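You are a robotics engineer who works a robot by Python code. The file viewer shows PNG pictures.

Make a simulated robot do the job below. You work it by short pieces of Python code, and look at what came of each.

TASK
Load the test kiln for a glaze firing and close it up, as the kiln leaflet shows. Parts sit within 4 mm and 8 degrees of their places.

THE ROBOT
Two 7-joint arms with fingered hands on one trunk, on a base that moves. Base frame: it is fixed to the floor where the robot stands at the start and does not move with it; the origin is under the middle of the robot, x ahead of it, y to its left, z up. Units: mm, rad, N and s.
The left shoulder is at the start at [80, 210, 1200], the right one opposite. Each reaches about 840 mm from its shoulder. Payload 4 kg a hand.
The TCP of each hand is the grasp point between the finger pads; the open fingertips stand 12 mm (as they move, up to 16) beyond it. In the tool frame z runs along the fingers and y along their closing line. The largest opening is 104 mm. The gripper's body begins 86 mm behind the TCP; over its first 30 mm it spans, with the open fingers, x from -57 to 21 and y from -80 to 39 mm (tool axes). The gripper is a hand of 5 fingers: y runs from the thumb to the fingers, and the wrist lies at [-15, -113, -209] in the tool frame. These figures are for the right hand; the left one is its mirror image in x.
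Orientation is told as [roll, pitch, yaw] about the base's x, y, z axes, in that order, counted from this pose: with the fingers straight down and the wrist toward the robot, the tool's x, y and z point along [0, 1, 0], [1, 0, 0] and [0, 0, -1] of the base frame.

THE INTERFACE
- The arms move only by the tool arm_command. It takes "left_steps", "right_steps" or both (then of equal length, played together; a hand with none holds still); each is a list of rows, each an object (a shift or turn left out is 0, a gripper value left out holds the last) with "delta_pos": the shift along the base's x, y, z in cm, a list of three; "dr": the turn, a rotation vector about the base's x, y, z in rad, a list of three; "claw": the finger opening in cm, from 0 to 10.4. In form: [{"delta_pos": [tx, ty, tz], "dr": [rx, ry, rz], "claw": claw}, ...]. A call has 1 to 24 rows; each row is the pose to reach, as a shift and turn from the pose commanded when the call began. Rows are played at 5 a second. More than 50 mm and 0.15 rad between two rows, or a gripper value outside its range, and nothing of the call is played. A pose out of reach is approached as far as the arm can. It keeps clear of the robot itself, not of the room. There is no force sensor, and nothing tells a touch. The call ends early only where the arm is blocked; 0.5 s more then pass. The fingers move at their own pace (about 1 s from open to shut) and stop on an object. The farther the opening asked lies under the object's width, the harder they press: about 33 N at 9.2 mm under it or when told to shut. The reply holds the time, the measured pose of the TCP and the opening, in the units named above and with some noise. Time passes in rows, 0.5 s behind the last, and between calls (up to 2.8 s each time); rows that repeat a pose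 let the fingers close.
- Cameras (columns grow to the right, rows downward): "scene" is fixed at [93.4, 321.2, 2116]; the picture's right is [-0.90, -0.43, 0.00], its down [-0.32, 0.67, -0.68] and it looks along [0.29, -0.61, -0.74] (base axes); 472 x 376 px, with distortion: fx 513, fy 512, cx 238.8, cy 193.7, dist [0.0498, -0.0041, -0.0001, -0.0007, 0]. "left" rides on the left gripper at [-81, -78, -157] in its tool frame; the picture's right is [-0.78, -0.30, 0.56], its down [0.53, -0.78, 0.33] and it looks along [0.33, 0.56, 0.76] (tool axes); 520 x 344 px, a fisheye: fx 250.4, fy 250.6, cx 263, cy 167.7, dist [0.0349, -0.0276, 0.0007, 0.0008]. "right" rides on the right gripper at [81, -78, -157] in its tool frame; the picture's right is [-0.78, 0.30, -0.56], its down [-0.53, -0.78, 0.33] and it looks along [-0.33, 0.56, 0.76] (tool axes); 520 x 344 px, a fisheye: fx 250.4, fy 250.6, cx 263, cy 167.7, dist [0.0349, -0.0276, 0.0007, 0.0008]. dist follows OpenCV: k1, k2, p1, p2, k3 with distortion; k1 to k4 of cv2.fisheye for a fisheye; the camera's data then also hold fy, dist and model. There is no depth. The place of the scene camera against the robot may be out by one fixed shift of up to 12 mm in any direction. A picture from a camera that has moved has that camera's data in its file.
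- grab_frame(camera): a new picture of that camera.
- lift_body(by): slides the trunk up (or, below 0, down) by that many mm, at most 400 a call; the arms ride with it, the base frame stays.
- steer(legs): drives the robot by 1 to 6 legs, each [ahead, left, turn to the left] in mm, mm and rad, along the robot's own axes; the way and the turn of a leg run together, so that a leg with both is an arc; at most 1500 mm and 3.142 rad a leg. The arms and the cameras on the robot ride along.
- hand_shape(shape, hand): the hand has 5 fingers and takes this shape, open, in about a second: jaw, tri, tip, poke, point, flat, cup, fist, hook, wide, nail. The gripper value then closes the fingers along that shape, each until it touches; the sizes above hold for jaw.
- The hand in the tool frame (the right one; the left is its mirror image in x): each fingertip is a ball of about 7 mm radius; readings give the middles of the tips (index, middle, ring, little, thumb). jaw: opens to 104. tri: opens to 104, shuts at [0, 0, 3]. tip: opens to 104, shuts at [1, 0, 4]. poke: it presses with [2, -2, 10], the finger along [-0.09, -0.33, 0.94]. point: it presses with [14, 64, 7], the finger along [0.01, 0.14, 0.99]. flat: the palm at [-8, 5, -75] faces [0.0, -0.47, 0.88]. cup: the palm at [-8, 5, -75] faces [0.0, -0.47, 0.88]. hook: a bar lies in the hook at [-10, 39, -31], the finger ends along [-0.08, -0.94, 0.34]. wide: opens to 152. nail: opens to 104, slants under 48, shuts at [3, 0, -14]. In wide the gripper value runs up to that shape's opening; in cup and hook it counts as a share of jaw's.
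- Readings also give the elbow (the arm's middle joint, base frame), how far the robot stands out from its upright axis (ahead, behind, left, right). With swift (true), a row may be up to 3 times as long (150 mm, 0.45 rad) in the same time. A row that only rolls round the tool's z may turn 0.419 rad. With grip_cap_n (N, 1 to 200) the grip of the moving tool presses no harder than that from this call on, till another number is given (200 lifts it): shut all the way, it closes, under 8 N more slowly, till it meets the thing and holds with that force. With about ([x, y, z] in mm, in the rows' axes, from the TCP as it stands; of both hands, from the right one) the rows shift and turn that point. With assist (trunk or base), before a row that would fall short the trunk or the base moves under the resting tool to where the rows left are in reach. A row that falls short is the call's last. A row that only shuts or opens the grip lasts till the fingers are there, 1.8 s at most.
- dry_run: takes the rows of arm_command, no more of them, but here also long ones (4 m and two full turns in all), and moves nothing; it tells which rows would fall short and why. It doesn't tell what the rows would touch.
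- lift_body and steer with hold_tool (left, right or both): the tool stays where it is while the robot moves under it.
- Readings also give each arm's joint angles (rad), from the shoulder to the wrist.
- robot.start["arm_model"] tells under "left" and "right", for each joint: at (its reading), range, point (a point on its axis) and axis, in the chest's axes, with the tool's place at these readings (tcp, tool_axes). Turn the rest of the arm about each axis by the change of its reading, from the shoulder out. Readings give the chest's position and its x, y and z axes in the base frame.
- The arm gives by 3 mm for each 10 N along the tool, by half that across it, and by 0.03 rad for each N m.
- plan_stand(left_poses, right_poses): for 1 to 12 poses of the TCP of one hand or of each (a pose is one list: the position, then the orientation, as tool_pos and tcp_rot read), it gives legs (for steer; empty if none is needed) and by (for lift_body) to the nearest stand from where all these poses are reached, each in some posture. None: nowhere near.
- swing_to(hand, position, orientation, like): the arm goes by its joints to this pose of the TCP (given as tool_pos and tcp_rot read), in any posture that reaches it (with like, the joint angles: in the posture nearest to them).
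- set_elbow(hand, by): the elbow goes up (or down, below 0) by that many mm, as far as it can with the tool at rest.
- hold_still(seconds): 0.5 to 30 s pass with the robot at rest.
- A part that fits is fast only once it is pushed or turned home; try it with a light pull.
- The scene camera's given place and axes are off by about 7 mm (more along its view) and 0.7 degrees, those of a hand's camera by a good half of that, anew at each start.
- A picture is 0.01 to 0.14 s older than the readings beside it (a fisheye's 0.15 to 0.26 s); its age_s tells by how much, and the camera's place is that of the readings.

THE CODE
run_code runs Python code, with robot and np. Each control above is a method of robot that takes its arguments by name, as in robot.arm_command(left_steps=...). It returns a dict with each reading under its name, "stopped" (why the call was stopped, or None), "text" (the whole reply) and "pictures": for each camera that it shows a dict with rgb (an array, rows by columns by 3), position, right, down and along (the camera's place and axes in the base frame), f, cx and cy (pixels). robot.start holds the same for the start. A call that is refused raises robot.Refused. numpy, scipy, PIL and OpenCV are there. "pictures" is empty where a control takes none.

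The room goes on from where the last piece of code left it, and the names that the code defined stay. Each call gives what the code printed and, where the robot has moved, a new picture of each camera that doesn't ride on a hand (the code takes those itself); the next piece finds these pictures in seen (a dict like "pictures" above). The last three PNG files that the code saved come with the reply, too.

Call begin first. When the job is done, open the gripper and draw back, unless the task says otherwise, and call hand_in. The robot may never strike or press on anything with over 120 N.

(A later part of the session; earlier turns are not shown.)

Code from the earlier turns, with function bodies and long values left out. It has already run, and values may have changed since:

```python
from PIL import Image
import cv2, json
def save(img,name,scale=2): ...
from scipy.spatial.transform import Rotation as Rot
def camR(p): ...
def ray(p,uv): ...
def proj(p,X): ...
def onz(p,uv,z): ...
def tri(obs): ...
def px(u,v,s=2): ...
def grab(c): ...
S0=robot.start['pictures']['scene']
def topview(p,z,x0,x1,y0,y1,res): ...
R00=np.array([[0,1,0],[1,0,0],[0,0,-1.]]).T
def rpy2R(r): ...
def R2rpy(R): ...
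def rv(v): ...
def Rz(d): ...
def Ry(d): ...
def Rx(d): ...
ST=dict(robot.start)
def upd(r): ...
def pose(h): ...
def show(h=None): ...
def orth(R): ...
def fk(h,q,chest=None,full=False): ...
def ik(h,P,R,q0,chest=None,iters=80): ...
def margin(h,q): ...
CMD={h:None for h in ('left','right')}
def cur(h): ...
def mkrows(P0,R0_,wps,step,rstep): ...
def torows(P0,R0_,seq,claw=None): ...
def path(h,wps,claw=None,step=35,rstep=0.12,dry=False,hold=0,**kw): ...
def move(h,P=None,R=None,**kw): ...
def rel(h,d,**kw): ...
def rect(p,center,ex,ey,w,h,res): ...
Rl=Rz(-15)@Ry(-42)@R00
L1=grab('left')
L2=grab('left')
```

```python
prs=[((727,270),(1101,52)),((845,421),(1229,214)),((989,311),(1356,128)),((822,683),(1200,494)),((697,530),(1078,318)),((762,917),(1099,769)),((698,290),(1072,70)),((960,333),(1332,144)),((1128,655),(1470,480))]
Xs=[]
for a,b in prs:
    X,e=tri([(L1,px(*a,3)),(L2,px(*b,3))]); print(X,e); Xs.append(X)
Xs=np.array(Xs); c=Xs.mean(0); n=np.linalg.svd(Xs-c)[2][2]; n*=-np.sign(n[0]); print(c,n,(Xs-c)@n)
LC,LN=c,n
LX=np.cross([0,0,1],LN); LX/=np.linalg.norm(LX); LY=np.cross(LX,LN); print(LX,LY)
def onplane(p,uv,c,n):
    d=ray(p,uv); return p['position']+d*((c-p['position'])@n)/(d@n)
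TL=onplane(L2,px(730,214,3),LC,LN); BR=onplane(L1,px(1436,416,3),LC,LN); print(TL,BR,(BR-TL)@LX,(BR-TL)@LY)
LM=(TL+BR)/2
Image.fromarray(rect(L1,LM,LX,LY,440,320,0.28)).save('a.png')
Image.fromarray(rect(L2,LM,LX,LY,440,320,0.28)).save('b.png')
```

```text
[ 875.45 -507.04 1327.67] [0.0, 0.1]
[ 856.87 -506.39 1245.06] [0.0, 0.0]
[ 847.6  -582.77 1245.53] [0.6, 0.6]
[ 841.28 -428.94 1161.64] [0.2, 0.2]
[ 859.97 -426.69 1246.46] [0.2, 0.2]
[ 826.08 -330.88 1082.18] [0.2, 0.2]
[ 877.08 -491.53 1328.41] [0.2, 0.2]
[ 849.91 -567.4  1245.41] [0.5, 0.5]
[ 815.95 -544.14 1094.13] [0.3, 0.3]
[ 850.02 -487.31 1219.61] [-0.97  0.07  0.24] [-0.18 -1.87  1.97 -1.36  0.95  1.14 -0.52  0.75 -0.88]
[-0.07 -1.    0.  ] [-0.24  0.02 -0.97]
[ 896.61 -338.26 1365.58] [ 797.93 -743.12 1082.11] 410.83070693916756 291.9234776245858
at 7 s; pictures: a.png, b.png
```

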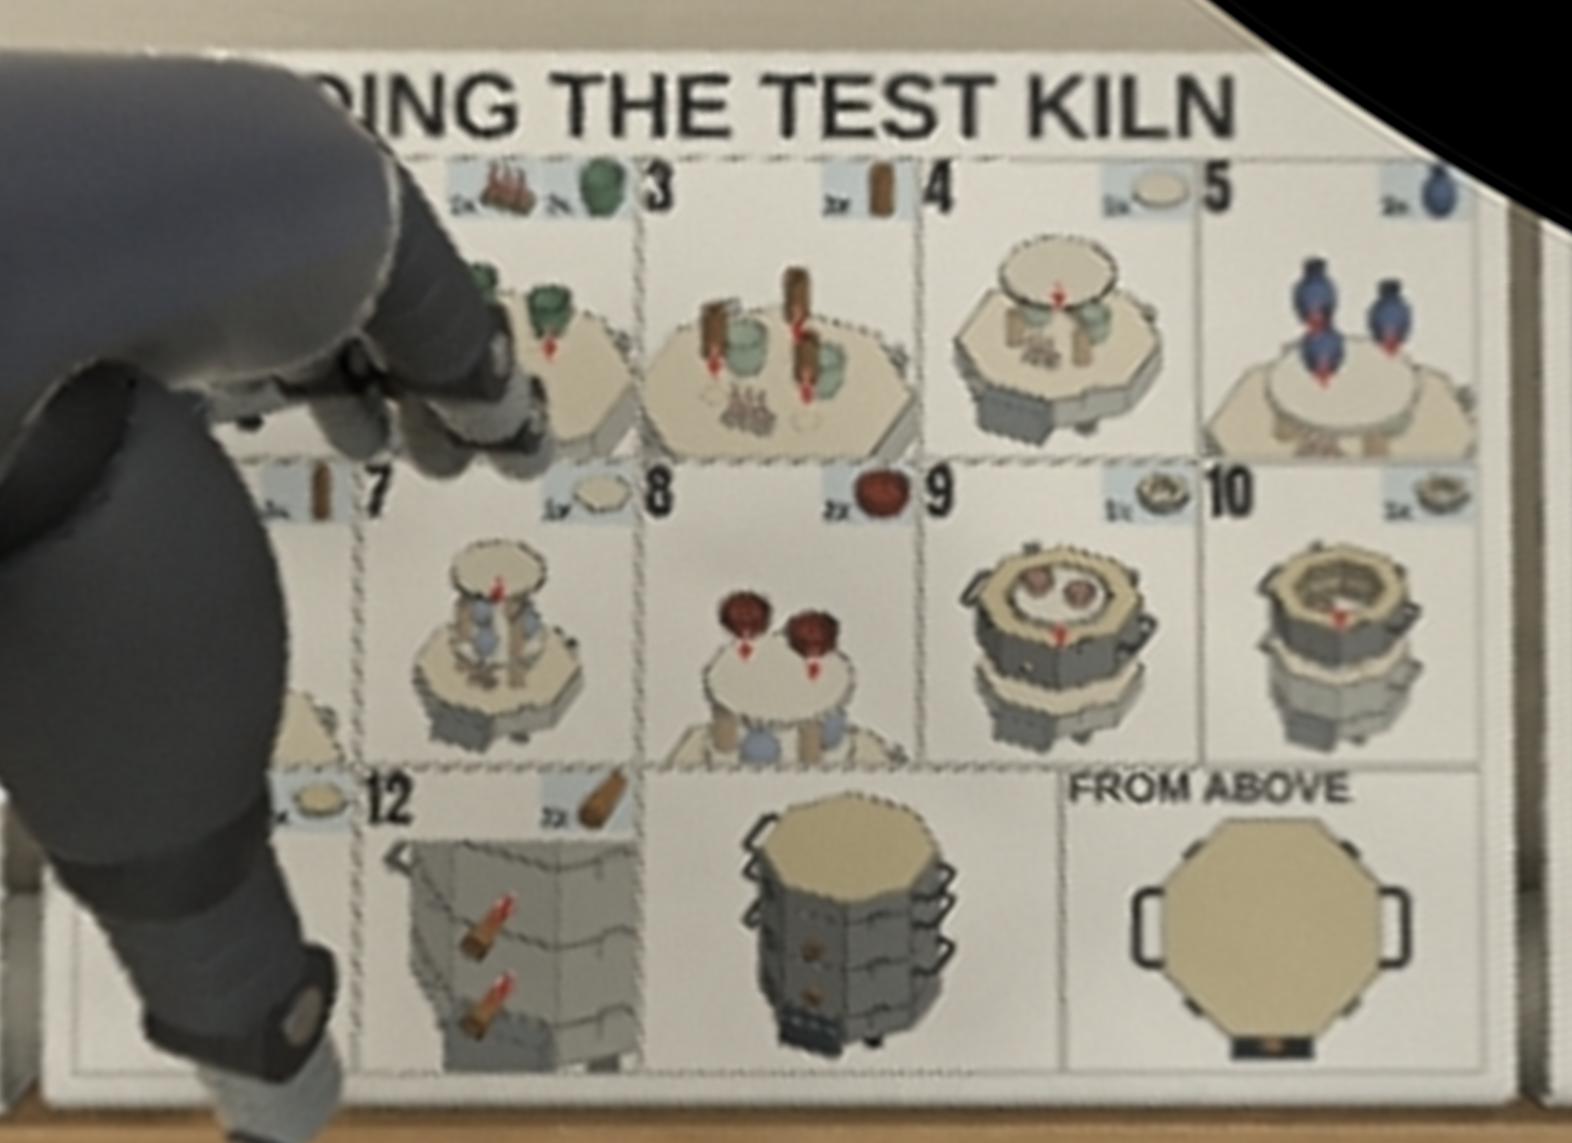

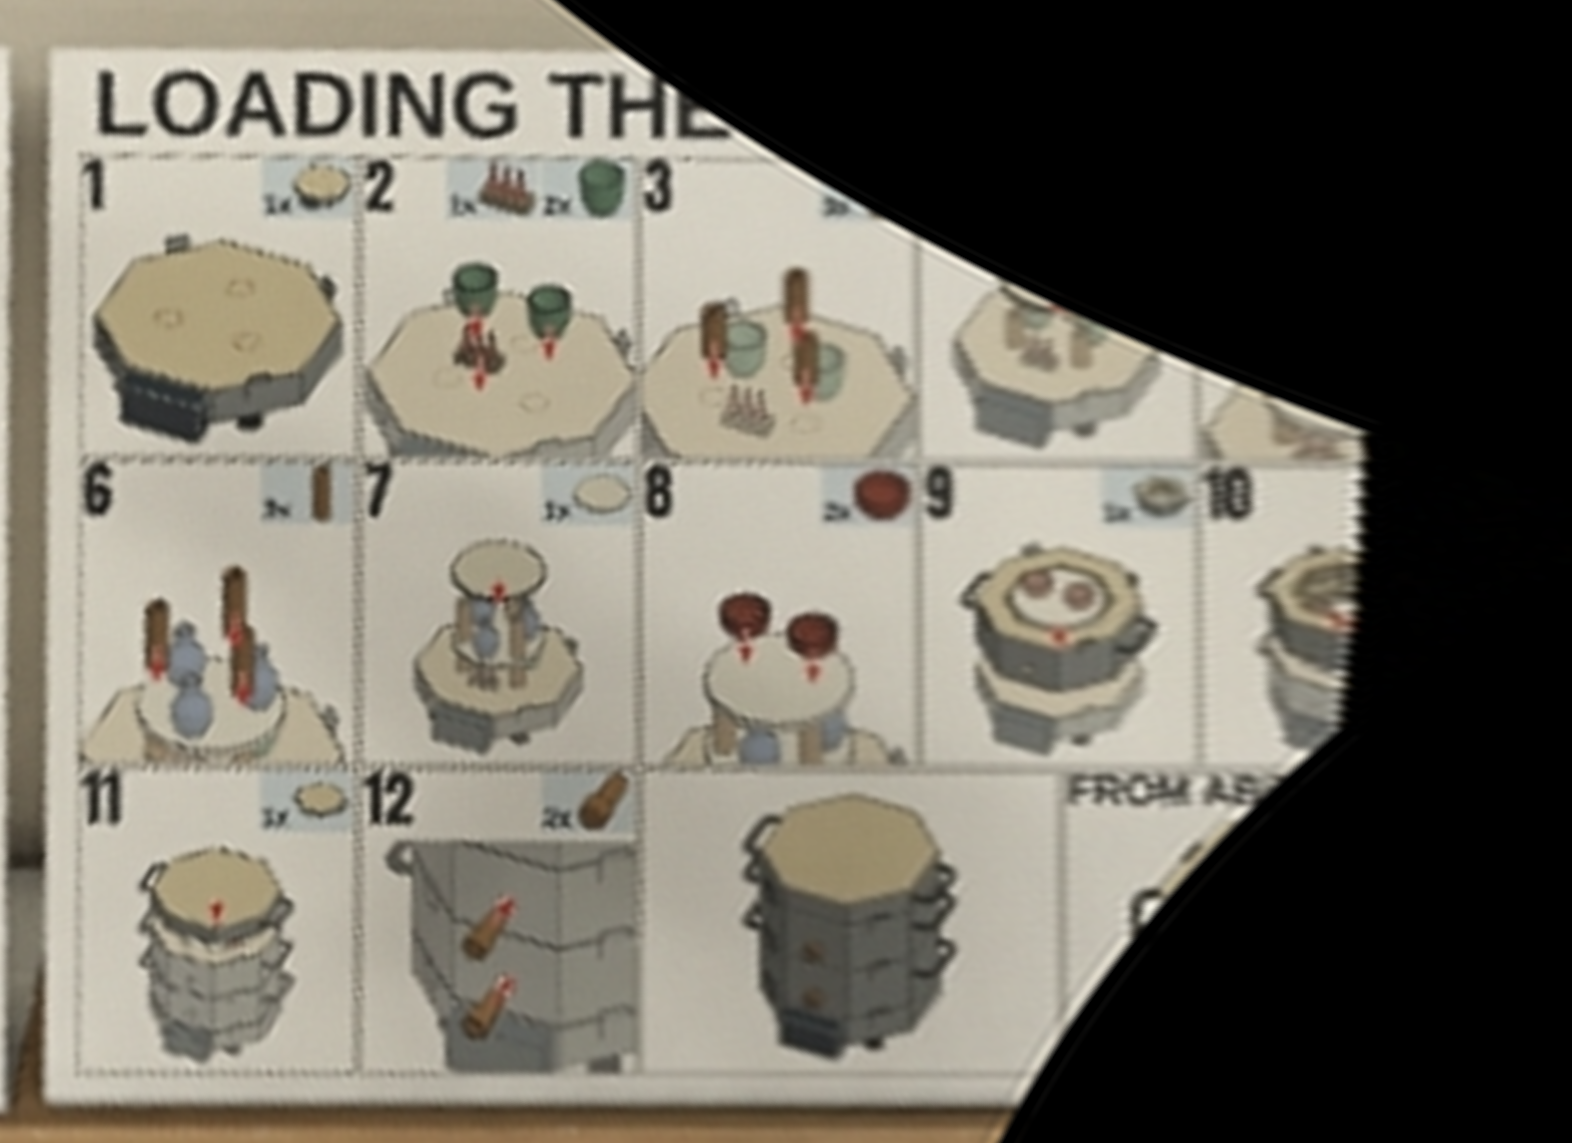

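```python
CAMT={'left':np.array([-81,-78,-157.]),'right':np.array([81,-78,-157.])}
def align(a,b):
    a=a/np.linalg.norm(a); b=b/np.linalg.norm(b); v=np.cross(a,b); s=np.linalg.norm(v)
    return rv(v/s*np.arctan2(s,a@b)) if s>1e-9 else np.eye(3)
dt=np.array([-0.30,0.22,0.93]); dt/=np.linalg.norm(dt)
Rb=Rz(5)@Ry(-62)@R00; Rv=align(Rb@dt,-LN)@Rb
print(np.degrees(R2rpy(Rv)))
def viewpose(a,b,dist=172):
    C=LM+a*LX+b*LY+LN*dist
    return C-Rv@CAMT['left']
for a,b in [(-159,-65),(0,-65),(155,-65),(-159,20),(0,20),(155,20),(-80,98)]:
    P=viewpose(a,b)
    cor=np.array([[x,y,z] for x in(-28,58) for y in (-52,41) for z in(-129,-12)])@Rv.T+P
    q,e,er=ik('left',P,Rv,ST['left_joint angles'])
    print(a,b,P,'clear',((cor-LC)@LN).min().round(),q,round(e,1))
r=upd(robot.hand_shape(shape='fist',hand='left')); print(ST['left_fingertips'])
```

```text
[  4.21 -62.75   9.66]
-159 -65 [ 859.14 -251.87 1328.41] clear 27.0 [-0.34  1.69 -0.16  0.18 -1.26 -0.6   1.25] 0.1
0 -65 [ 847.87 -410.47 1328.41] clear 27.0 [-0.56  1.73 -0.31  0.06 -1.29 -0.72  1.42] 45.2
155 -65 [ 836.88 -565.08 1328.41] clear 27.0 [-0.72  1.7  -0.39  0.06 -1.27 -0.77  1.47] 111.3
-159 20 [ 838.9  -250.43 1245.87] clear 27.0 [-0.35  1.35 -0.04  0.59 -1.3  -0.61  1.14] 0.1
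0 20 [ 827.62 -409.03 1245.87] clear 27.0 [-0.59  1.61 -0.29  0.06 -1.43 -0.79  1.57] 22.7
155 20 [ 816.63 -563.64 1245.87] clear 27.0 [-0.75  1.6  -0.38  0.06 -1.36 -0.83  1.58] 90.9
-80 98 [ 814.71 -327.91 1170.13] clear 27.0 [-0.48  1.27 -0.14  0.48 -1.5  -0.75  1.46] 0.1
[[-5.7, -5.7, -53.4], [9.4, -7.5, -51.4], [24.0, -11.4, -57.5], [36.4, -10.9, -60.3], [-20.7, 20.2, -18.7]]
at 8 s; pictures: scene
```

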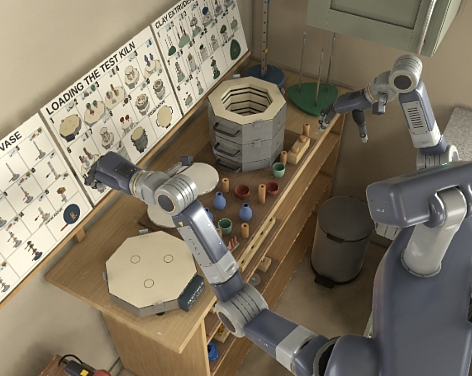

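```python
move('left',[600,-330,1300],Rz(-40)@Ry(-50)@R00); show('left')
L3=grab('left'); save(L3['rgb'],'a.png',3)
```

```text
left [ 599.2 -326.9 1301.8] [  0.1 -50.  -40.2] gap 0.0 q [-0.35  1.18  0.18  1.61  0.41 -1.36 -0.3 ] elb [ 330.8 -188.4 1066.7]
base [-1.7, -303.4, -0.001] chest [2.0, -302.5, 1199.8] t 10.2
at 10 s; pictures: scene, a.png
```

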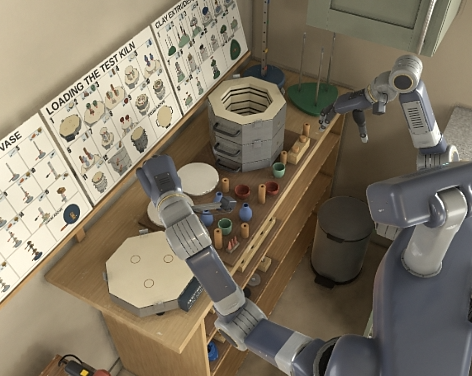

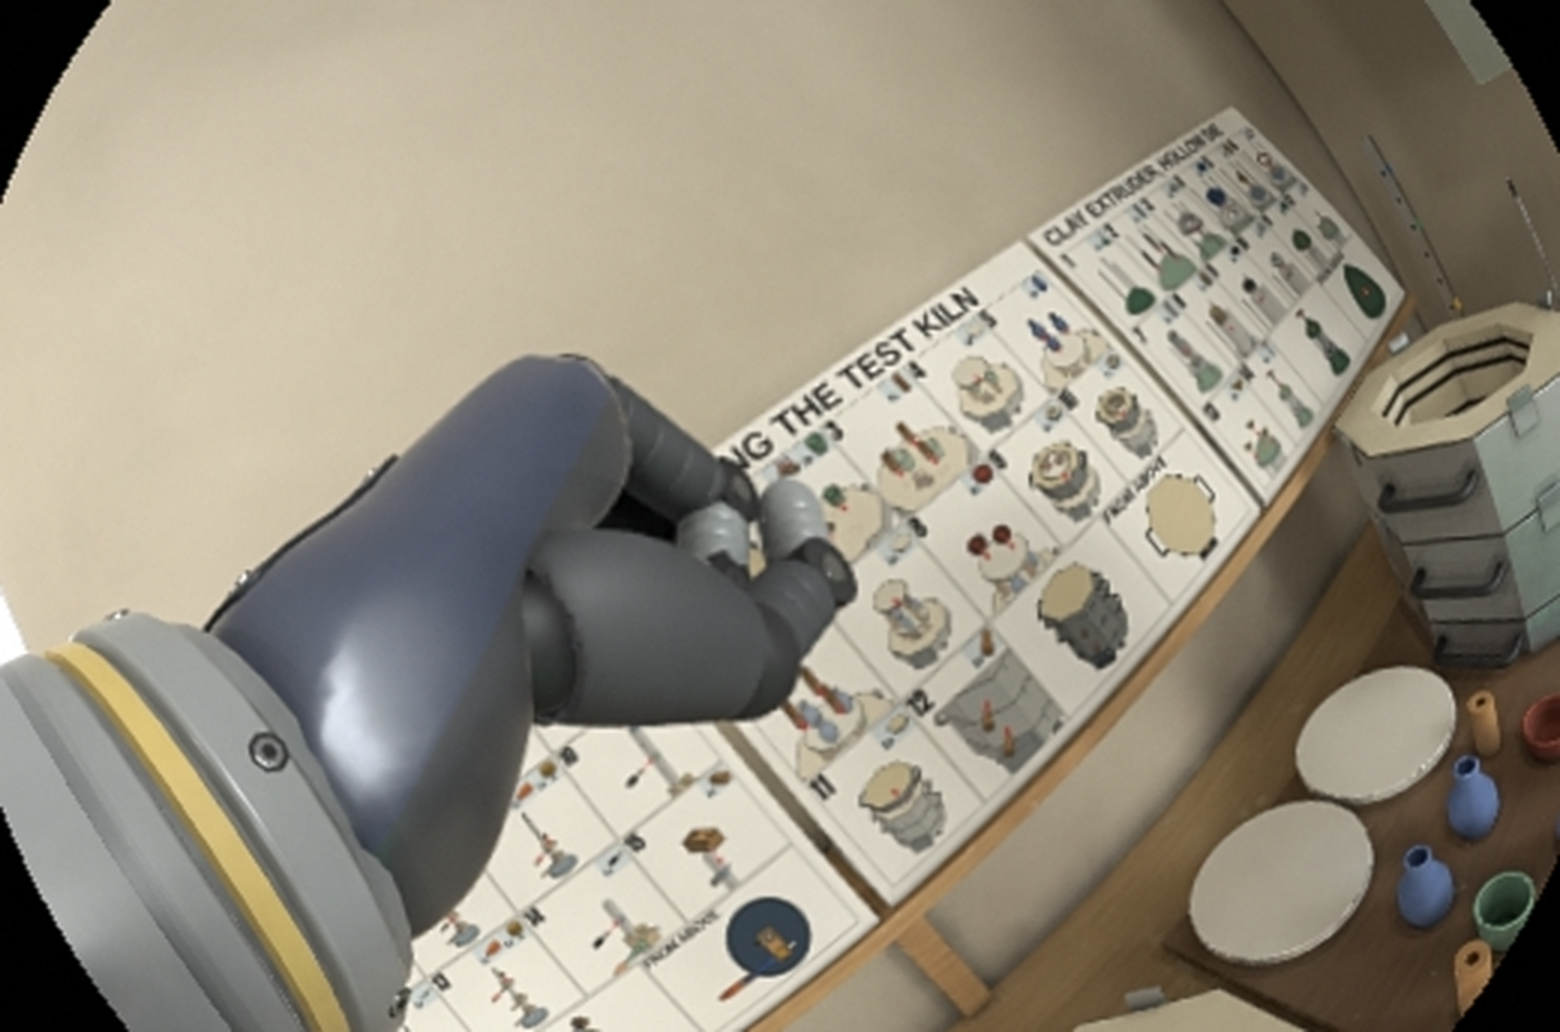

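```python
print('cab corner',tri([(S0,px(920,75,3)),(L3,px(1480,84,3))]))
print('stack top corner',tri([(S0,px(727,375,3)),(L3,px(1472,433,3))]))
print('stack top corner2',tri([(S0,px(644,345,3)),(L3,px(1372,458,3))]))
move('left',[560,-430,1250],Rz(-60)@Ry(-25)@R00); show('left')
L4=grab('left'); save(L4['rgb'],'a.png',3)
```

```text
cab corner (array([  548.82, -1151.64,  1254.21]), [2.8, 2.5])
stack top corner (array([ 623.6 , -818.08, 1066.2 ]), [1.4, 1.7])
stack top corner2 (array([ 733.54, -840.79, 1053.32]), [1.6, 1.8])
left [ 558.6 -426.7 1252.6] [  0.1 -24.6 -60.2] gap 0.0 q [-0.43  1.39  0.05  1.22  0.52 -1.64 -0.35] elb [ 343.3 -210.9 1127.7]
base [-1.7, -303.4, -0.001] chest [2.2, -303.2, 1199.8] t 11.7
at 12 s; pictures: scene, a.png
```

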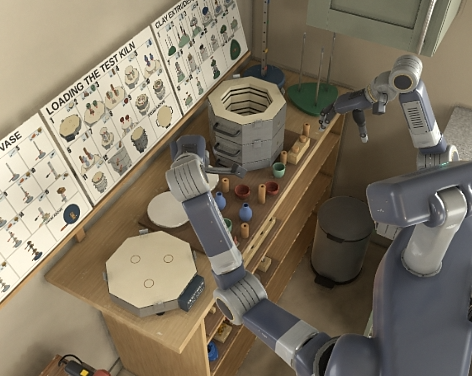

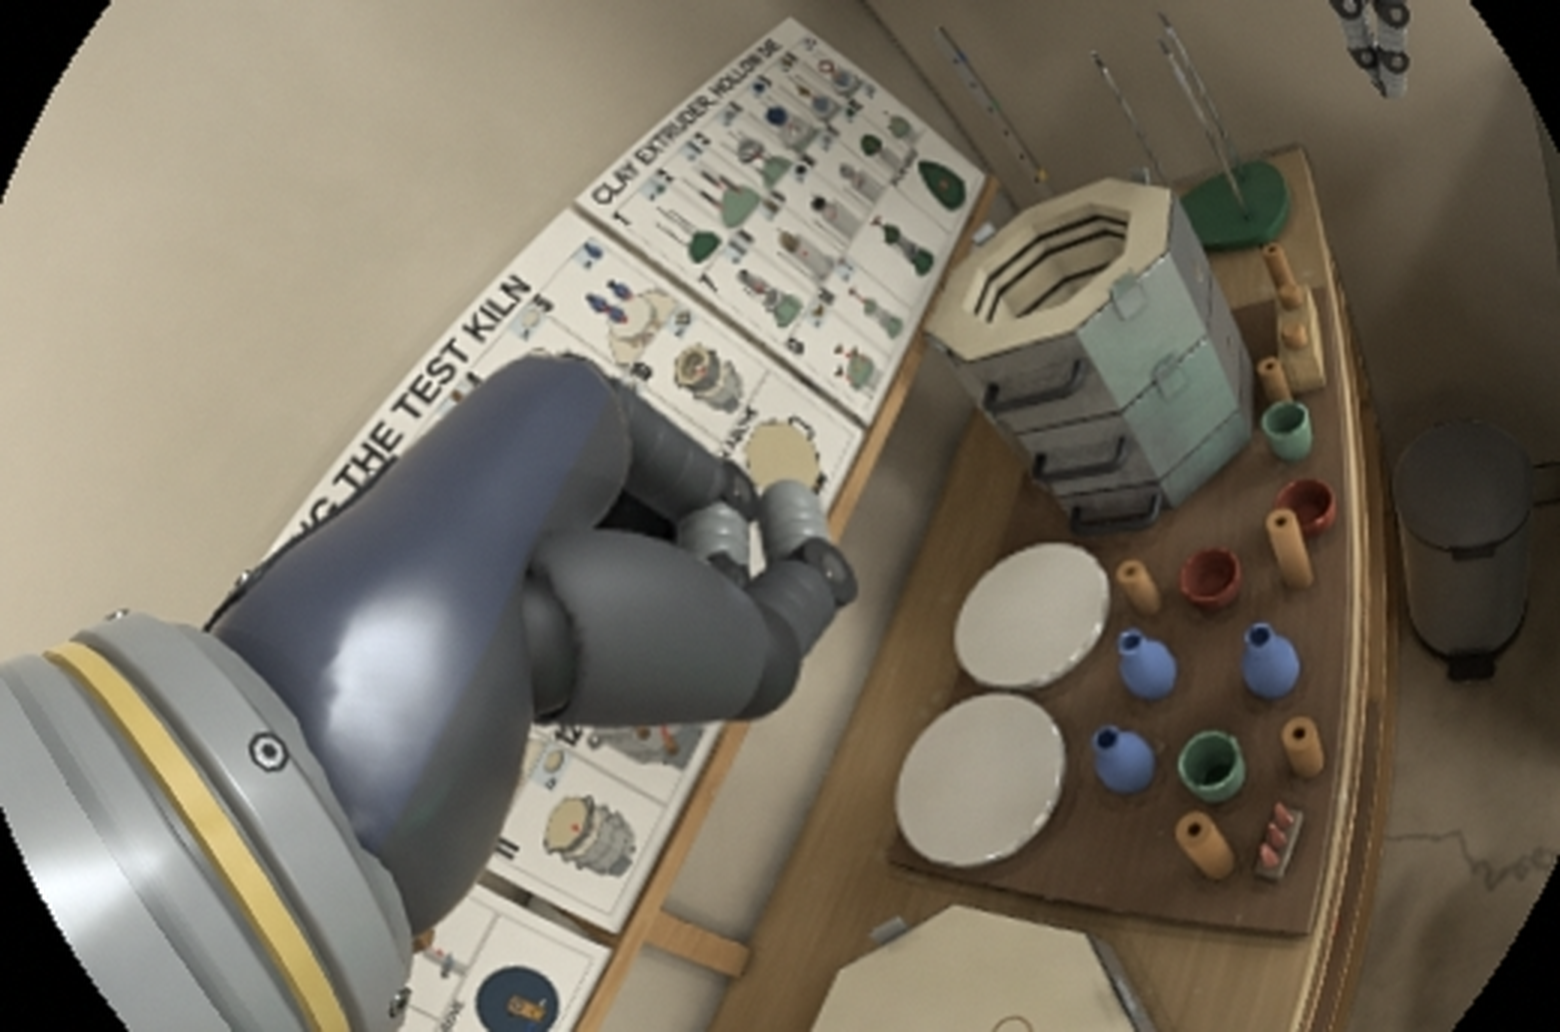

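```python
def steer(legs,**kw):
    r=upd(robot.steer(legs=legs,**kw)); CMD['left']=CMD['right']=None; return r
def lift(by,**kw):
    r=upd(robot.lift_body(by=by,**kw)); CMD['left']=CMD['right']=None; return r
steer([[110,-60,0]]); show()
P=viewpose(-130,-65)
path('left',[(P+LN*70,Rv)]); show('left')
move('left',P); show('left')
V=[grab('left')]
save(V[0]['rgb'],'a.png',3)
```

```text
left [ 669.8 -487.  1252.9] [  0.1 -24.9 -60. ] gap 0.0 q [-0.43  1.39  0.05  1.23  0.52 -1.64 -0.34] elb [ 456.2 -270.9 1128.5]
right [ 405.9 -810.5 1190.6] [0.2 0.1 0. ] gap 103.4 q [ 1.67  1.42 -0.49  1.81  1.62 -2.01  0.07] elb [ 154.  -864.  1137.1]
base [112.7, -362.2, 0.002] chest [113.4, -361.8, 1200.6] t 13.5
left [ 789.  -276.2 1343.6] [  4.4 -62.6   9.6] gap 0.0 q [-0.33  1.19 -0.14  1.46 -0.72 -1.08  0.4 ] elb [ 446.8 -235.2 1067.2]
base [112.6, -362.2, 0.002] chest [113.1, -361.4, 1200.6] t 16.5
left [ 854.8 -279.6 1326.2] [  4.4 -62.6   9.6] gap 0.0 q [-0.3   1.25 -0.13  1.18 -0.78 -0.9   0.56] elb [ 453.7 -231.8 1087.8]
base [112.6, -362.2, 0.002] chest [111.8, -361.6, 1199.3] t 17.5
at 18 s; pictures: scene, a.png
```

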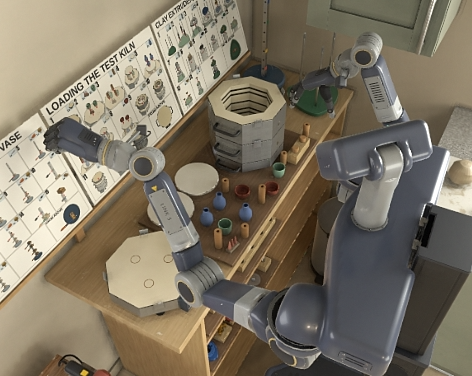

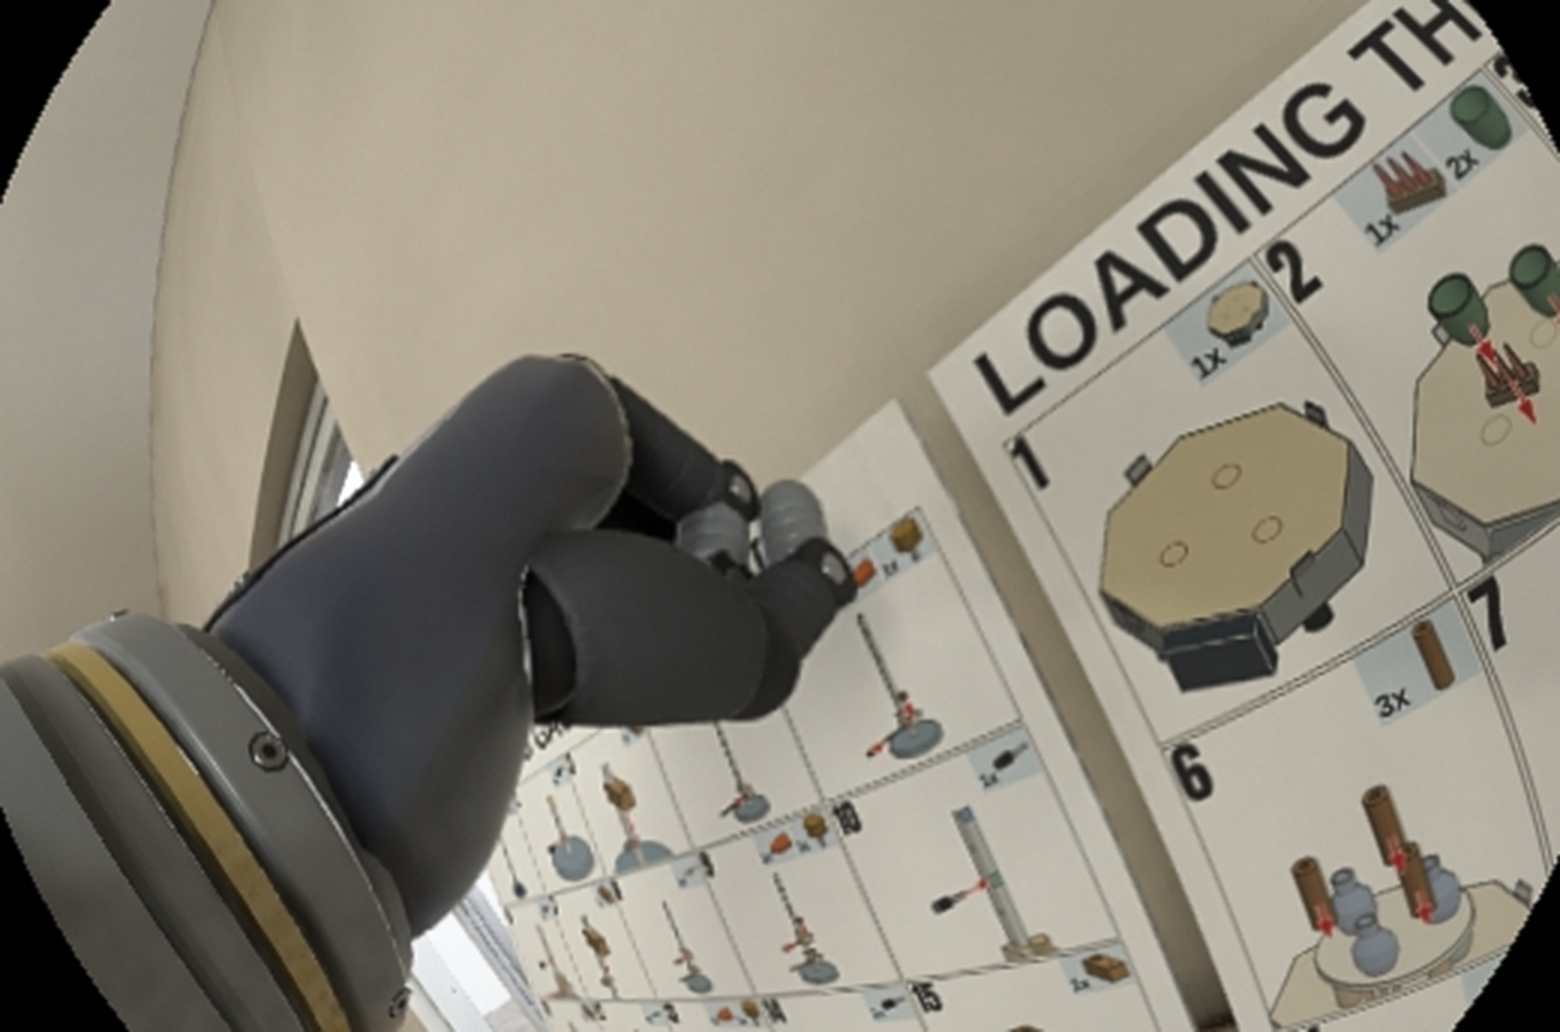

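```python
VP=[(-130,-65)]
for a,b in [(-85,-60),(-58,-63),(-30,-60),(0,-63),(22,-60),(70,-62),(110,-60),(150,-63),(172,-60),(170,20),(135,22),(90,20),(50,24),(22,20),(0,24),(-30,20),(-60,24),(-110,20),(-137,24),(-158,20)]:
    move('left',viewpose(a,b)); V.append(grab('left')); VP.append((a,b))
show('left')
def panel(a,b,w=84,h=90,res=0.1,k=None):
    c=LM+a*LX+b*LY
    if k is None: k=int(np.argmin([np.hypot(x-a-15,y-b-8) for x,y in VP]))
    return rect(V[k],c,LX,LY,w,h,res)
Image.fromarray(np.hstack([panel(-80,-74),panel(-2,-74)])).save('a.png')
Image.fromarray(np.hstack([panel(77,-74),panel(155,-74)])).save('b.png')
Image.fromarray(np.hstack([panel(-159,12),panel(-2,12)])).save('c.png')
```

```text
OFF left [ 0.54 27.16 -3.47] 0.003811636958353745
t: 24.4
left_tool_pos: [837.3, -532.9, 1323.0]
left_tcp_rot: [0.077, -1.092, 0.167]
left_finger_gap: 0.0
left_shape: fist
left_fingertips: [[-5.3, -5.0, -58.0], [9.1, -6.9, -58.0], [24.9, -10.0, -62.4], [37.5, -9.4, -66.5], [-20.3, 17.7, -18.8]]
left_joint angles: [-0.794, 1.759, -0.4, 0.031, -1.236, -1.014, 1.386]
left_elbow: [405.3, -355.2, 1236.9]
left hand out of reach, approached as far as th
Traceback (most recent call last):
  File "code13", line 4, in <module>
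    move('left',viewpose(a,b)); V.append(grab('left')); VP.append((a,b))
    ~~~~^^^^^^^^^^^^^^^^^^^^^^
  File "code5", line 35, in move
    return path(h,[(P0 if P is None else np.array(P,float),R0_ if R is None else R)],**kw)
  File "code5", line 31, in path
    print('OFF',h,p-P0,er); print(r['text'][:400]); CMD[h]=None; raise RuntimeError('move short')
                                                                 ^^^^^^^^^^^^^^^^^^^^^^^^^^^^^^^^
RuntimeError: move short
at 24 s; pictures: scene
```

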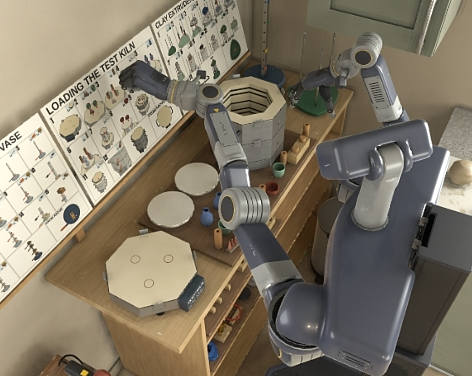

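```python
move('left',viewpose(60,-40,220))
steer([[0,-60,0]])
for a,b in [(125,-60),(145,-63),(160,-60),(160,20),(135,22),(90,20),(50,24),(22,20),(0,24),(-30,20),(-60,24),(-110,20),(-137,24),(-158,20)]:
    move('left',viewpose(a,b)); V.append(grab('left')); VP.append((a,b))
show('left')
def panel(a,b,w=84,h=90,res=0.1,k=None):
    c=LM+a*LX+b*LY
    if k is None: k=int(np.argmin([np.hypot(x-a-15,y-b-8) for x,y in VP]))
    return rect(V[k],c,LX,LY,w,h,res)
Image.fromarray(np.hstack([panel(-80,-74),panel(-2,-74)])).save('a.png')
Image.fromarray(np.hstack([panel(77,-74),panel(155,-74)])).save('b.png')
Image.fromarray(np.hstack([panel(-159,12),panel(-2,12)])).save('c.png')
```

```text
left [ 836.  -250.8 1243.7] [  4.4 -62.7   9.2] gap 0.0 q [-0.07  0.95 -0.18  1.47 -0.6  -0.81  0.49] elb [ 422.  -226.3 1010.5]
base [110.5, -420.8, -0.0] chest [113.6, -421.7, 1199.1] t 40.7
at 41 s; pictures: scene, a.png, b.png, c.png
```

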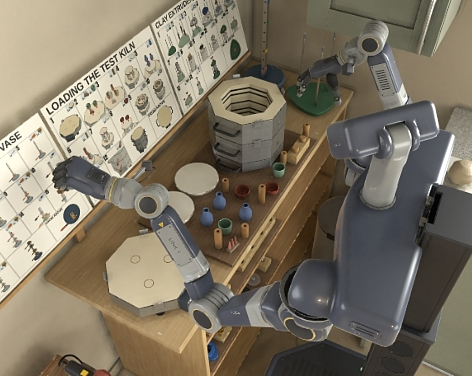

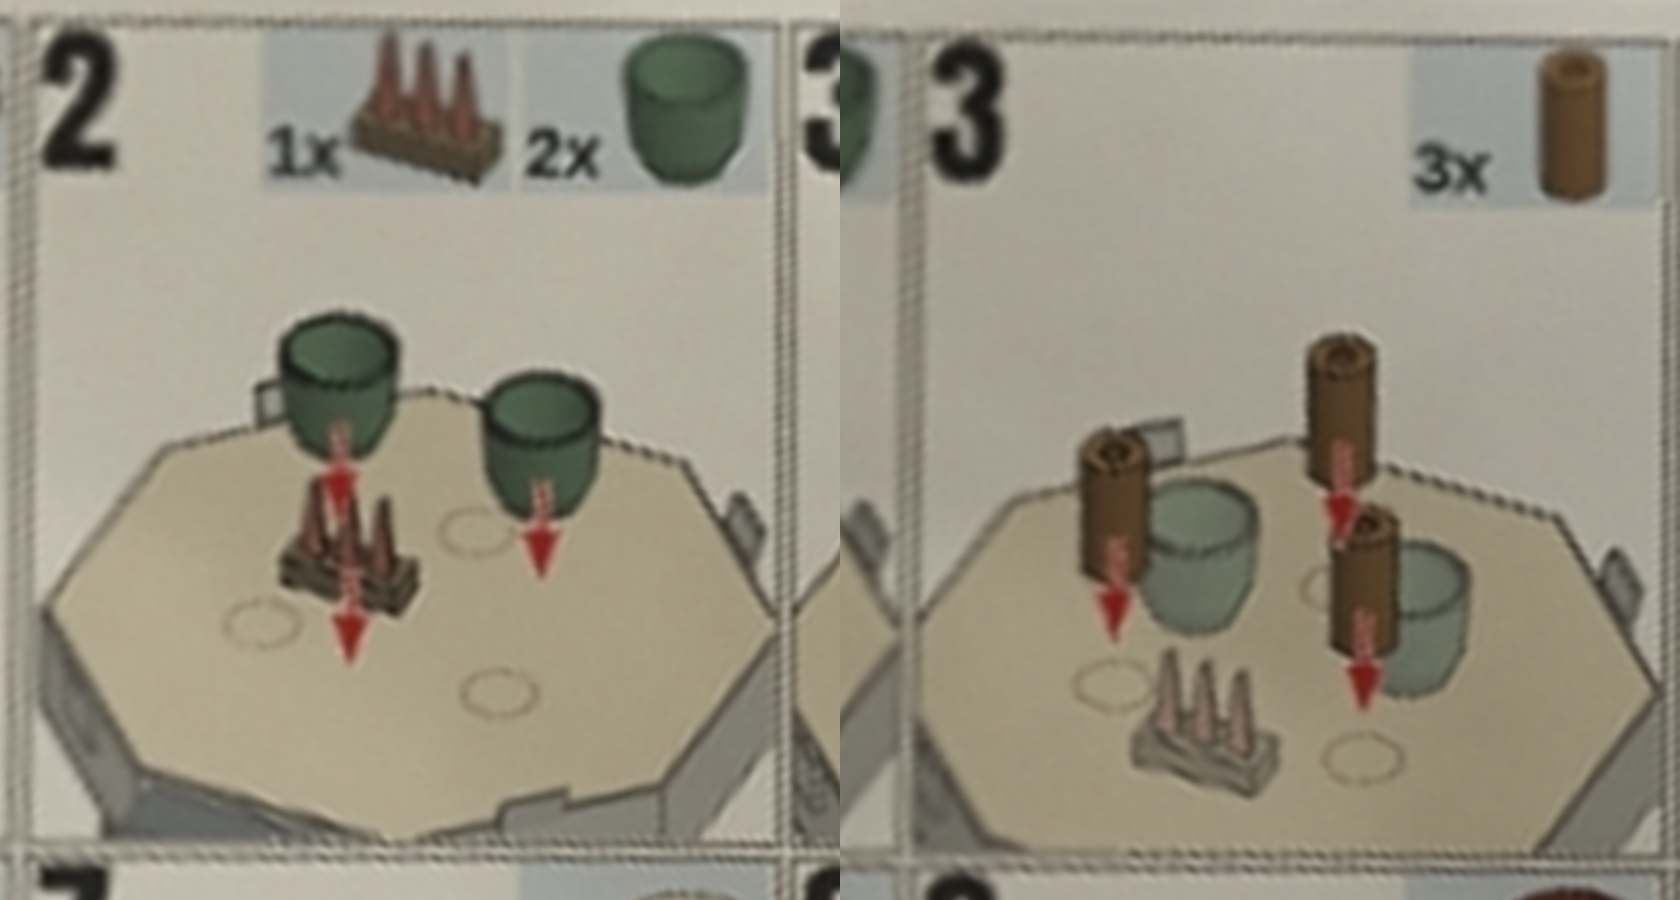

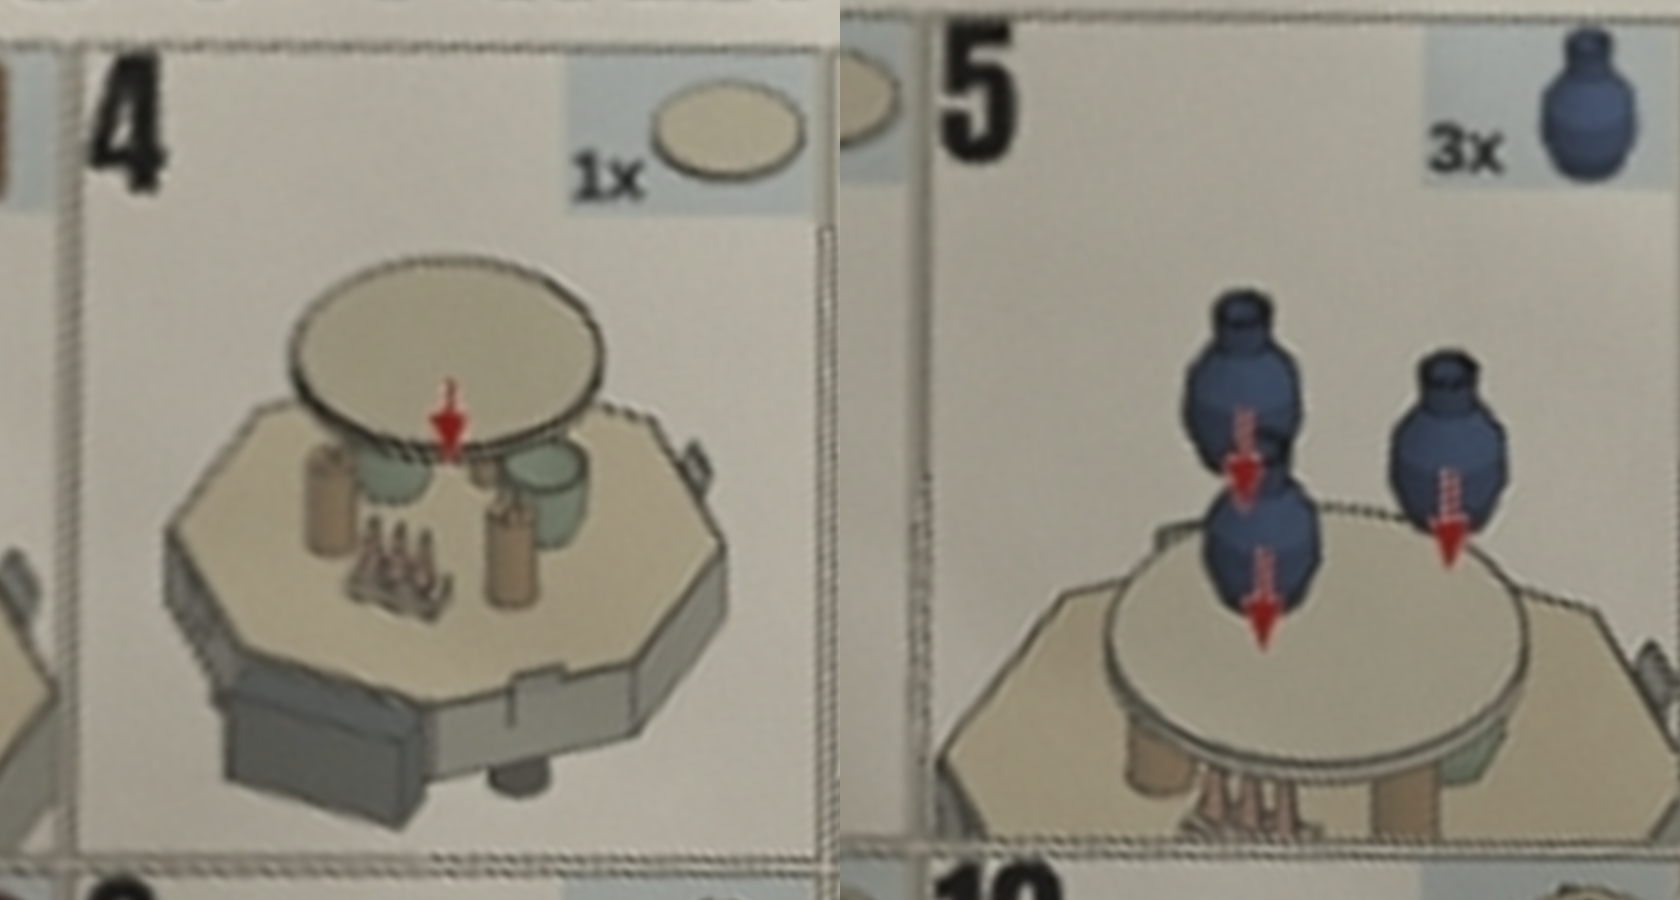

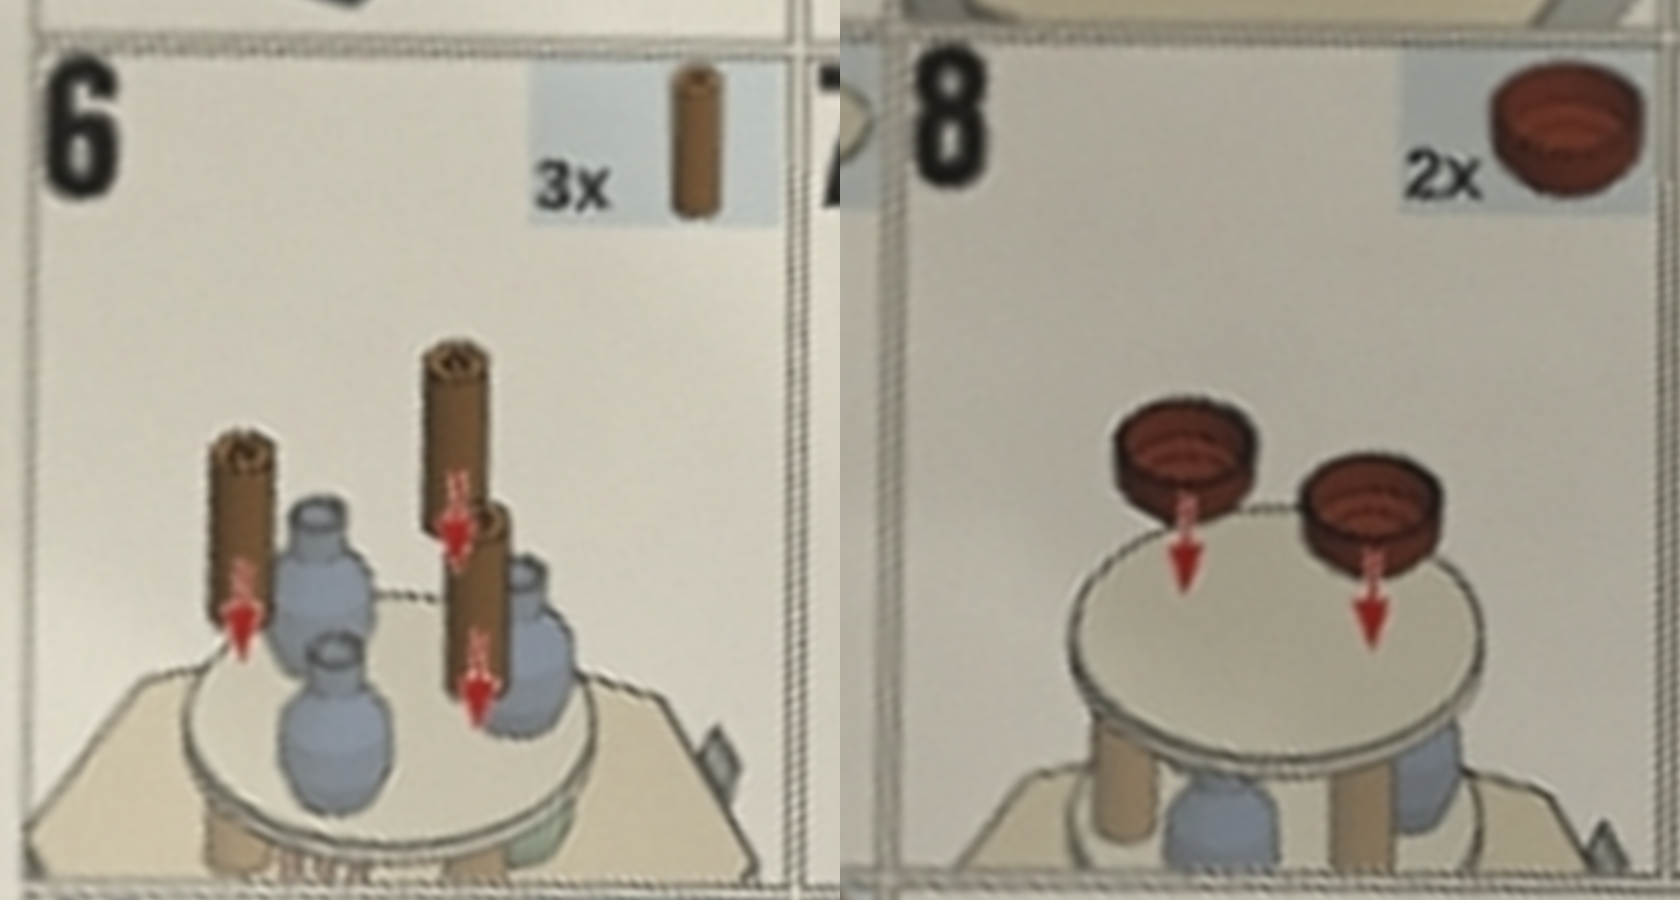

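```python
move('left',viewpose(-130,20,230))
lift(80,hold_tool='left')
for a,b in [(-140,100),(-60,100),(40,100),(140,100)]:
    move('left',viewpose(a,b,180)); V.append(grab('left')); VP.append((a,b)); print(ST['left_elbow'])
move('left',viewpose(60,20,300))
Image.fromarray(np.hstack([panel(-80,12),panel(77,12)])).save('a.png')
Image.fromarray(np.hstack([panel(155,12),panel(-159,98)])).save('b.png')
Image.fromarray(np.hstack([panel(-80,98,res=.15),panel(20,98,100,res=.15),panel(137,98,100,res=.15)])).save('c.png')
```

```text
[329.9, -227.6, 1014.8]
[339.7, -252.5, 1019.5]
[359.8, -289.7, 1045.7]
[378.9, -352.4, 1088.3]
at 51 s; pictures: scene, a.png, b.png, c.png
```

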